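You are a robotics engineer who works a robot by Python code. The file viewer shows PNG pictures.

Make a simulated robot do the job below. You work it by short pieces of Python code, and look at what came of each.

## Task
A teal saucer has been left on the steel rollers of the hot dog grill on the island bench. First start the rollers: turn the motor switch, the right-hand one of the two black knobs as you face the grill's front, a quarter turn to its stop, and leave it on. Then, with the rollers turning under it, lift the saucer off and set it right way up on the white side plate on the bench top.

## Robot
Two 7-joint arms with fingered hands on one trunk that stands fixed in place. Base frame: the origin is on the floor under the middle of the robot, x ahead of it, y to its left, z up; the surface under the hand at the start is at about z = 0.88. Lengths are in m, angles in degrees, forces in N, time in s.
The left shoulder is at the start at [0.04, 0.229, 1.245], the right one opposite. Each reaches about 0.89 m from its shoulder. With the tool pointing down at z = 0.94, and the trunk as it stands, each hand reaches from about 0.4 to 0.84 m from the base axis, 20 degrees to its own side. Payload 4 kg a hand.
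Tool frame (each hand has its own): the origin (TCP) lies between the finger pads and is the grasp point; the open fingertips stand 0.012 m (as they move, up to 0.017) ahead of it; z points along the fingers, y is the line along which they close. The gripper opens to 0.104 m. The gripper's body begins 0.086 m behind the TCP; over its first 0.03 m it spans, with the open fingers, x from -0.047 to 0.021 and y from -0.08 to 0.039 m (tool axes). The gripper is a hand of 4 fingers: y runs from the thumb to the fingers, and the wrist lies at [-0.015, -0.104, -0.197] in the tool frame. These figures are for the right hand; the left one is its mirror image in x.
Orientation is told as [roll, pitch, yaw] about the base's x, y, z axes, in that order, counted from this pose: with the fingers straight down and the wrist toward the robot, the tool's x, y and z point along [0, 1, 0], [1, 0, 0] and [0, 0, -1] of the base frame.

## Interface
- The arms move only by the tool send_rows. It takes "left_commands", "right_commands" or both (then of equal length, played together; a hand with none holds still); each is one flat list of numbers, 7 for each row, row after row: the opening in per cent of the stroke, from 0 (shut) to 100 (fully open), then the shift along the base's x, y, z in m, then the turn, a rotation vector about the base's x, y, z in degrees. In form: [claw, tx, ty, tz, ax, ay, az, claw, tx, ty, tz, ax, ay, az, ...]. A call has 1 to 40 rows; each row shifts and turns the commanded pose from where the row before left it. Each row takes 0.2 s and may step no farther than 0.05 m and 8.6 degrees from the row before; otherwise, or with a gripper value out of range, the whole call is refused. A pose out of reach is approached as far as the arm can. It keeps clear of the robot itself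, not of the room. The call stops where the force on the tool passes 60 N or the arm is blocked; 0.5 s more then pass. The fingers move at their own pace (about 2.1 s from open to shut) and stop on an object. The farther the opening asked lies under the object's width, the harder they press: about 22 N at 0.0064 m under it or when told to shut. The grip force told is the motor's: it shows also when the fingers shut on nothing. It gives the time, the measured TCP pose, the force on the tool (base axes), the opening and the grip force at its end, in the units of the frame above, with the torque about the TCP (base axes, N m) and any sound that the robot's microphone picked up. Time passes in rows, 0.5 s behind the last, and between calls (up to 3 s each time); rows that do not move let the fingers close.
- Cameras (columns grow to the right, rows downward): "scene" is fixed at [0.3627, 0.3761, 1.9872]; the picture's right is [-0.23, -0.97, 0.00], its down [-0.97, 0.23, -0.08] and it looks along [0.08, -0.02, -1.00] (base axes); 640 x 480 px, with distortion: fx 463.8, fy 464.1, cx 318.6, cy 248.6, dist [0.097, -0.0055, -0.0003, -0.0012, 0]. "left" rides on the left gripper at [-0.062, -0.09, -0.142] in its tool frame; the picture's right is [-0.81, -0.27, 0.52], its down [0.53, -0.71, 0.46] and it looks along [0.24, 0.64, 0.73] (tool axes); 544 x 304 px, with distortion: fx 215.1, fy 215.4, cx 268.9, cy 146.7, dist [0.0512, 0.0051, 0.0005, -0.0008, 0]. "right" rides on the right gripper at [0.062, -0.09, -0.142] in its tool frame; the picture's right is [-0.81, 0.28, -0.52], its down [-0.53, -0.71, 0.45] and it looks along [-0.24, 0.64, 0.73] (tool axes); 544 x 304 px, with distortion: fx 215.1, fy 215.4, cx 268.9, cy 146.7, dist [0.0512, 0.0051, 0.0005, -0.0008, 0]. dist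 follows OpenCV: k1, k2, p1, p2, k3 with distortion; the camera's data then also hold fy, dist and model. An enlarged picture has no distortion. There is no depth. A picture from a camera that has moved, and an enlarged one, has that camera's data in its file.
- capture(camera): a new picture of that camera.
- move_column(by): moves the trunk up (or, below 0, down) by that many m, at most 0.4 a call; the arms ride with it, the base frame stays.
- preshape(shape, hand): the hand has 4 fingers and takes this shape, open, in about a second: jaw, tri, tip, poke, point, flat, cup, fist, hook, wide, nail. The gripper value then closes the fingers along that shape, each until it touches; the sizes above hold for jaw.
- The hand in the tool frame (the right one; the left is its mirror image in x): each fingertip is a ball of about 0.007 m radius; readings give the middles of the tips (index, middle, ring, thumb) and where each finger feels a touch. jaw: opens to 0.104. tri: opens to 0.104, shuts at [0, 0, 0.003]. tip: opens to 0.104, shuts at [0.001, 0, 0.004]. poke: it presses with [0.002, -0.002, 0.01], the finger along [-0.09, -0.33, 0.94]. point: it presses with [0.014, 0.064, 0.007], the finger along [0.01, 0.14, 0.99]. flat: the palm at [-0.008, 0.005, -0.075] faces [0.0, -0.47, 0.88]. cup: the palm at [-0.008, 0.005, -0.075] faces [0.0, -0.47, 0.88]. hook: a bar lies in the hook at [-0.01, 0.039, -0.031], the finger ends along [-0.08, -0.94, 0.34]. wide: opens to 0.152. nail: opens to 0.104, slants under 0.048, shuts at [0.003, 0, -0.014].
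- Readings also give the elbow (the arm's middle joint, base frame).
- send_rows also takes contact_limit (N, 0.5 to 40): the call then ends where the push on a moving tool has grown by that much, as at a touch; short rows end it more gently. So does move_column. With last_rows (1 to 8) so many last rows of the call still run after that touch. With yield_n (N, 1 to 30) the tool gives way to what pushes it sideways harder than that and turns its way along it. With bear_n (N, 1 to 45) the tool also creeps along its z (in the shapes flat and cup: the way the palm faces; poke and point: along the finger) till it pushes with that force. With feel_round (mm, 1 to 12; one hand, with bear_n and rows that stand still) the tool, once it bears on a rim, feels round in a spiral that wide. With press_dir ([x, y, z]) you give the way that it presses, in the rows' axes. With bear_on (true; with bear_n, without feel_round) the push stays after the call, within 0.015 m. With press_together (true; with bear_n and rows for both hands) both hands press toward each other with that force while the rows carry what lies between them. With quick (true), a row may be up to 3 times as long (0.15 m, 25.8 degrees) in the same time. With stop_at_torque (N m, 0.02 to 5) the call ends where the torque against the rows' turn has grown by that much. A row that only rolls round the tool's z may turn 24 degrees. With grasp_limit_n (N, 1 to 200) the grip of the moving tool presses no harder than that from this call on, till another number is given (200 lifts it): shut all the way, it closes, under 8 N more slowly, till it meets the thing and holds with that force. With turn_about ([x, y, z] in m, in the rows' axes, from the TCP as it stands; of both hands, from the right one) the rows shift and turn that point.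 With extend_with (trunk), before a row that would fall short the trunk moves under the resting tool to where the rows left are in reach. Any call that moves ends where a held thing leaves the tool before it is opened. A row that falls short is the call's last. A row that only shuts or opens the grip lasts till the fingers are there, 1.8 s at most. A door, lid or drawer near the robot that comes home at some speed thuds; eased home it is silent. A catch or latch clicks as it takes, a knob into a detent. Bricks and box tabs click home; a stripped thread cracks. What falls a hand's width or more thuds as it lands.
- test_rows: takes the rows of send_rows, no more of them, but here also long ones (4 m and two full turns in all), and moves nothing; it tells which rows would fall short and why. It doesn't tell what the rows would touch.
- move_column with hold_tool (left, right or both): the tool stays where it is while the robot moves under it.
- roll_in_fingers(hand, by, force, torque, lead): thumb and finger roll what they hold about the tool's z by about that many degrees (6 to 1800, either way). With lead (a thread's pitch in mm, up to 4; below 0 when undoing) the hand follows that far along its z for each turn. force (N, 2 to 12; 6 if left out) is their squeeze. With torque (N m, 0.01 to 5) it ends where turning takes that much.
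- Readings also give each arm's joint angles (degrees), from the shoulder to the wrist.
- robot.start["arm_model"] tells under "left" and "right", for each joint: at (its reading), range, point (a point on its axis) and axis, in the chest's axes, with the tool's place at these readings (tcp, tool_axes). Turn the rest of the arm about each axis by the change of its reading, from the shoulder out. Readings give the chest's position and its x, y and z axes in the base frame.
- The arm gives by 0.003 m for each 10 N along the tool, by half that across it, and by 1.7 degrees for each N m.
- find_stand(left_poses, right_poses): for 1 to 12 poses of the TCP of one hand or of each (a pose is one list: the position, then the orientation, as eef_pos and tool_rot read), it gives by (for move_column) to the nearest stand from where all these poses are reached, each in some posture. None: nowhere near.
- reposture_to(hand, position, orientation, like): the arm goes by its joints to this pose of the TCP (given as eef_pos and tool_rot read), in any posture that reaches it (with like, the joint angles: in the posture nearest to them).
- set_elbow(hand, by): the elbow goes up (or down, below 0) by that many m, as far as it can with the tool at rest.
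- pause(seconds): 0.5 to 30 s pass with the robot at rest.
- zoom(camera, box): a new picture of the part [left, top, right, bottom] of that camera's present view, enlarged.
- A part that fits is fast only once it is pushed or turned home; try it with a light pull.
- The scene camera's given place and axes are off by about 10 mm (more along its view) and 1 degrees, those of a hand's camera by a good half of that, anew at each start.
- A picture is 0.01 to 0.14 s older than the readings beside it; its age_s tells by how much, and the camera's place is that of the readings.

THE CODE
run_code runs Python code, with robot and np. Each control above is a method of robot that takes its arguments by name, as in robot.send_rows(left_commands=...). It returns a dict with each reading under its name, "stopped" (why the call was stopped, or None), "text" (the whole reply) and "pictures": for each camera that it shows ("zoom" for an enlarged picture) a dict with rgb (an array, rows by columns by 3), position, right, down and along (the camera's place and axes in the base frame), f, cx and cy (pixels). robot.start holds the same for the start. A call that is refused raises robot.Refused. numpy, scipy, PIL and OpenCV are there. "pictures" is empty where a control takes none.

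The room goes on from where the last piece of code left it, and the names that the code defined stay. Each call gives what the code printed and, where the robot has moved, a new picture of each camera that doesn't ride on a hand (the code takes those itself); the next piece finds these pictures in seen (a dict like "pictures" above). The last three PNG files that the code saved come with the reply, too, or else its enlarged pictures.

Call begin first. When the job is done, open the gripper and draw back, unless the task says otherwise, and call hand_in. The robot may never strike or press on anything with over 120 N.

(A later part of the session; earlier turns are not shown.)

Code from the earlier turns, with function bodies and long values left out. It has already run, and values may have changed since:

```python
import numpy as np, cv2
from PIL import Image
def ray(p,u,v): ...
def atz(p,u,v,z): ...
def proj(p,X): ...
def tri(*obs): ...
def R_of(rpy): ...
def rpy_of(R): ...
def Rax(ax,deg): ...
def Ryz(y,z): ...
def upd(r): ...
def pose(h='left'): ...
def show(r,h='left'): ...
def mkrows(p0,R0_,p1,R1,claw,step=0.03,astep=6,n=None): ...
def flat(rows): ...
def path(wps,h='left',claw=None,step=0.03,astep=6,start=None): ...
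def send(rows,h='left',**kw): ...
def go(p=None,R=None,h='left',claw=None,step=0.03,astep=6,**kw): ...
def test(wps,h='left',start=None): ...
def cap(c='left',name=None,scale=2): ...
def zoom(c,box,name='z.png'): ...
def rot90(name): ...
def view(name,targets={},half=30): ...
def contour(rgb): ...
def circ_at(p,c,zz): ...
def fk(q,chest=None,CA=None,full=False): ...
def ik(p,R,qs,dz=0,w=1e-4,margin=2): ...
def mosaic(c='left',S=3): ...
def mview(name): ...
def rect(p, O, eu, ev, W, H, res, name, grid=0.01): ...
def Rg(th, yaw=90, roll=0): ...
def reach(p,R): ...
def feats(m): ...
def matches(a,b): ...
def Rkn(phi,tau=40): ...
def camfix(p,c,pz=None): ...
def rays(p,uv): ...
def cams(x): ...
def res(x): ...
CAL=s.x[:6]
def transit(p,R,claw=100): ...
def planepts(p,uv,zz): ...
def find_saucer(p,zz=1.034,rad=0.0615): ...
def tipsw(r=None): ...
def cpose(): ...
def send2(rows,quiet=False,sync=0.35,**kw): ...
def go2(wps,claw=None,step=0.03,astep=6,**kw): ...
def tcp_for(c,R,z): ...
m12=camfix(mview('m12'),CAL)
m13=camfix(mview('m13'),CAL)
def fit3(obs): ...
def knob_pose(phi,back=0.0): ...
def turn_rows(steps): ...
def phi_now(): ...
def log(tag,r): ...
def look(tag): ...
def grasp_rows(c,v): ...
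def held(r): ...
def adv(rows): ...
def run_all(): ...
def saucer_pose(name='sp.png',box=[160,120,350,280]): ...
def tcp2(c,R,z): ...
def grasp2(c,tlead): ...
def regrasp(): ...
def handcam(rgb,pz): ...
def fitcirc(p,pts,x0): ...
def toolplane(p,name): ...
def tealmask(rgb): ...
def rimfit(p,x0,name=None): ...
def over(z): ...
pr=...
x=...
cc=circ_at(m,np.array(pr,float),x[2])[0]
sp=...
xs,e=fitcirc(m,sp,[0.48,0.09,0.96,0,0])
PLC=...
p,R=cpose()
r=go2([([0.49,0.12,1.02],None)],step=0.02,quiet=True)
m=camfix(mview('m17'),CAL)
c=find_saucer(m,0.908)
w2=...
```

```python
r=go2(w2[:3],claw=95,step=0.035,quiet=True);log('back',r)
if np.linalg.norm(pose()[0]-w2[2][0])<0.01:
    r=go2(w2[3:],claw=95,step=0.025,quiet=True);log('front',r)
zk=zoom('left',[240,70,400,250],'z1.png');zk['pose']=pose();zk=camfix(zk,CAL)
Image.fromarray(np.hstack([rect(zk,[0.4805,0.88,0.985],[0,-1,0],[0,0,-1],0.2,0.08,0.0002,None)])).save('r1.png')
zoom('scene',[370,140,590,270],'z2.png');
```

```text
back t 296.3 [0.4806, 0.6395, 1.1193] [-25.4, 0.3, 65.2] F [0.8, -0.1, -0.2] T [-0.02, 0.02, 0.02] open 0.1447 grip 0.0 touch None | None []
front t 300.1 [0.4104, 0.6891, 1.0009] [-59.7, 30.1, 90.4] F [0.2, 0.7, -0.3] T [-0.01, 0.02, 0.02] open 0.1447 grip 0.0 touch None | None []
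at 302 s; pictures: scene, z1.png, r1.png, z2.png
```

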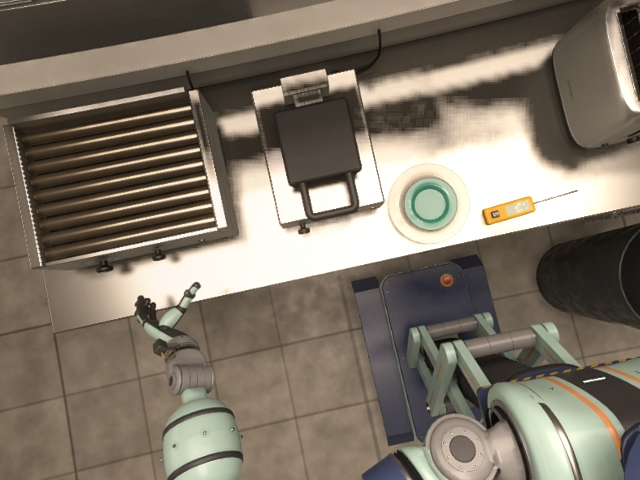

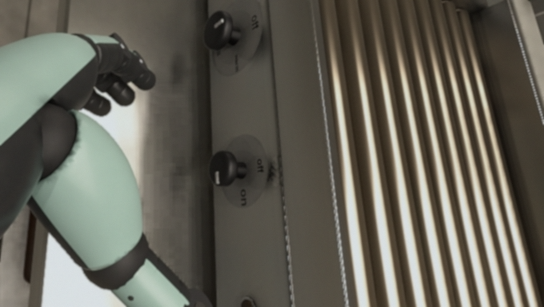

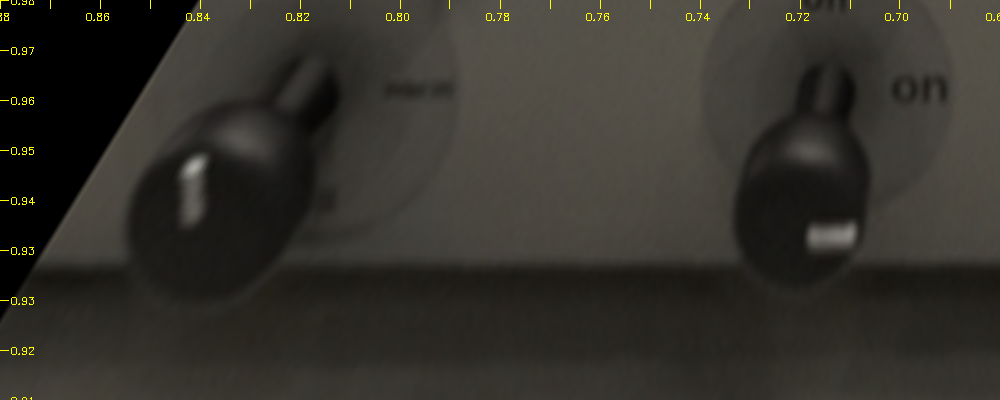

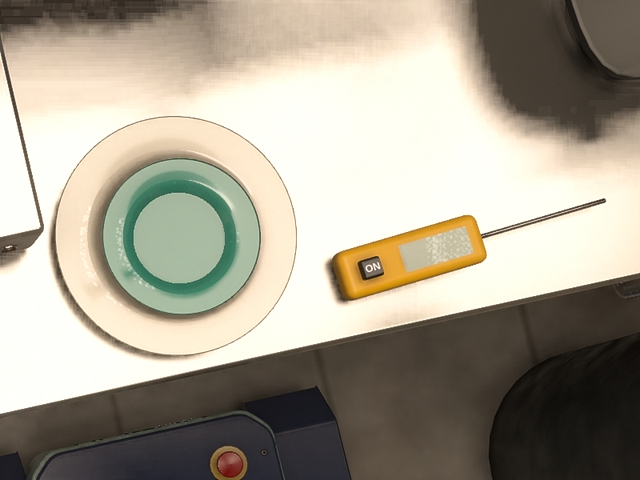

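```python
w3=[([0.33,0.68,1.10],None)]
tr=test(w3)
if 'every row' in tr['text']:
    r=go2(w3,claw=100,step=0.025,quiet=True);log('clear',r)
```

```text
3 every row is in reach
left fingertips at the last pose, as now bent (base frame): [[0.323, 0.754, 1.069], [0.315, 0.747, 1.055], [0.304, 0.741, 1.044], [0.32, 0.614, 1.144]]
clear t 305.8 [0.3307, 0.6802, 1.0991] [-59.6, 29.9, 90.4] F [-0.5, -0.3, 0.4] T [0.01, 0.0, -0.05] open 0.152 grip 0.1 touch None | None []
at 306 s; pictures: scene
```

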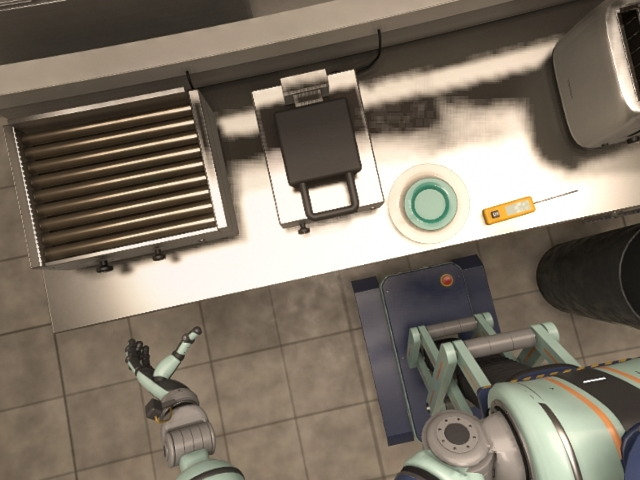

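Request:
hand_in()

```text
Handed in.
```

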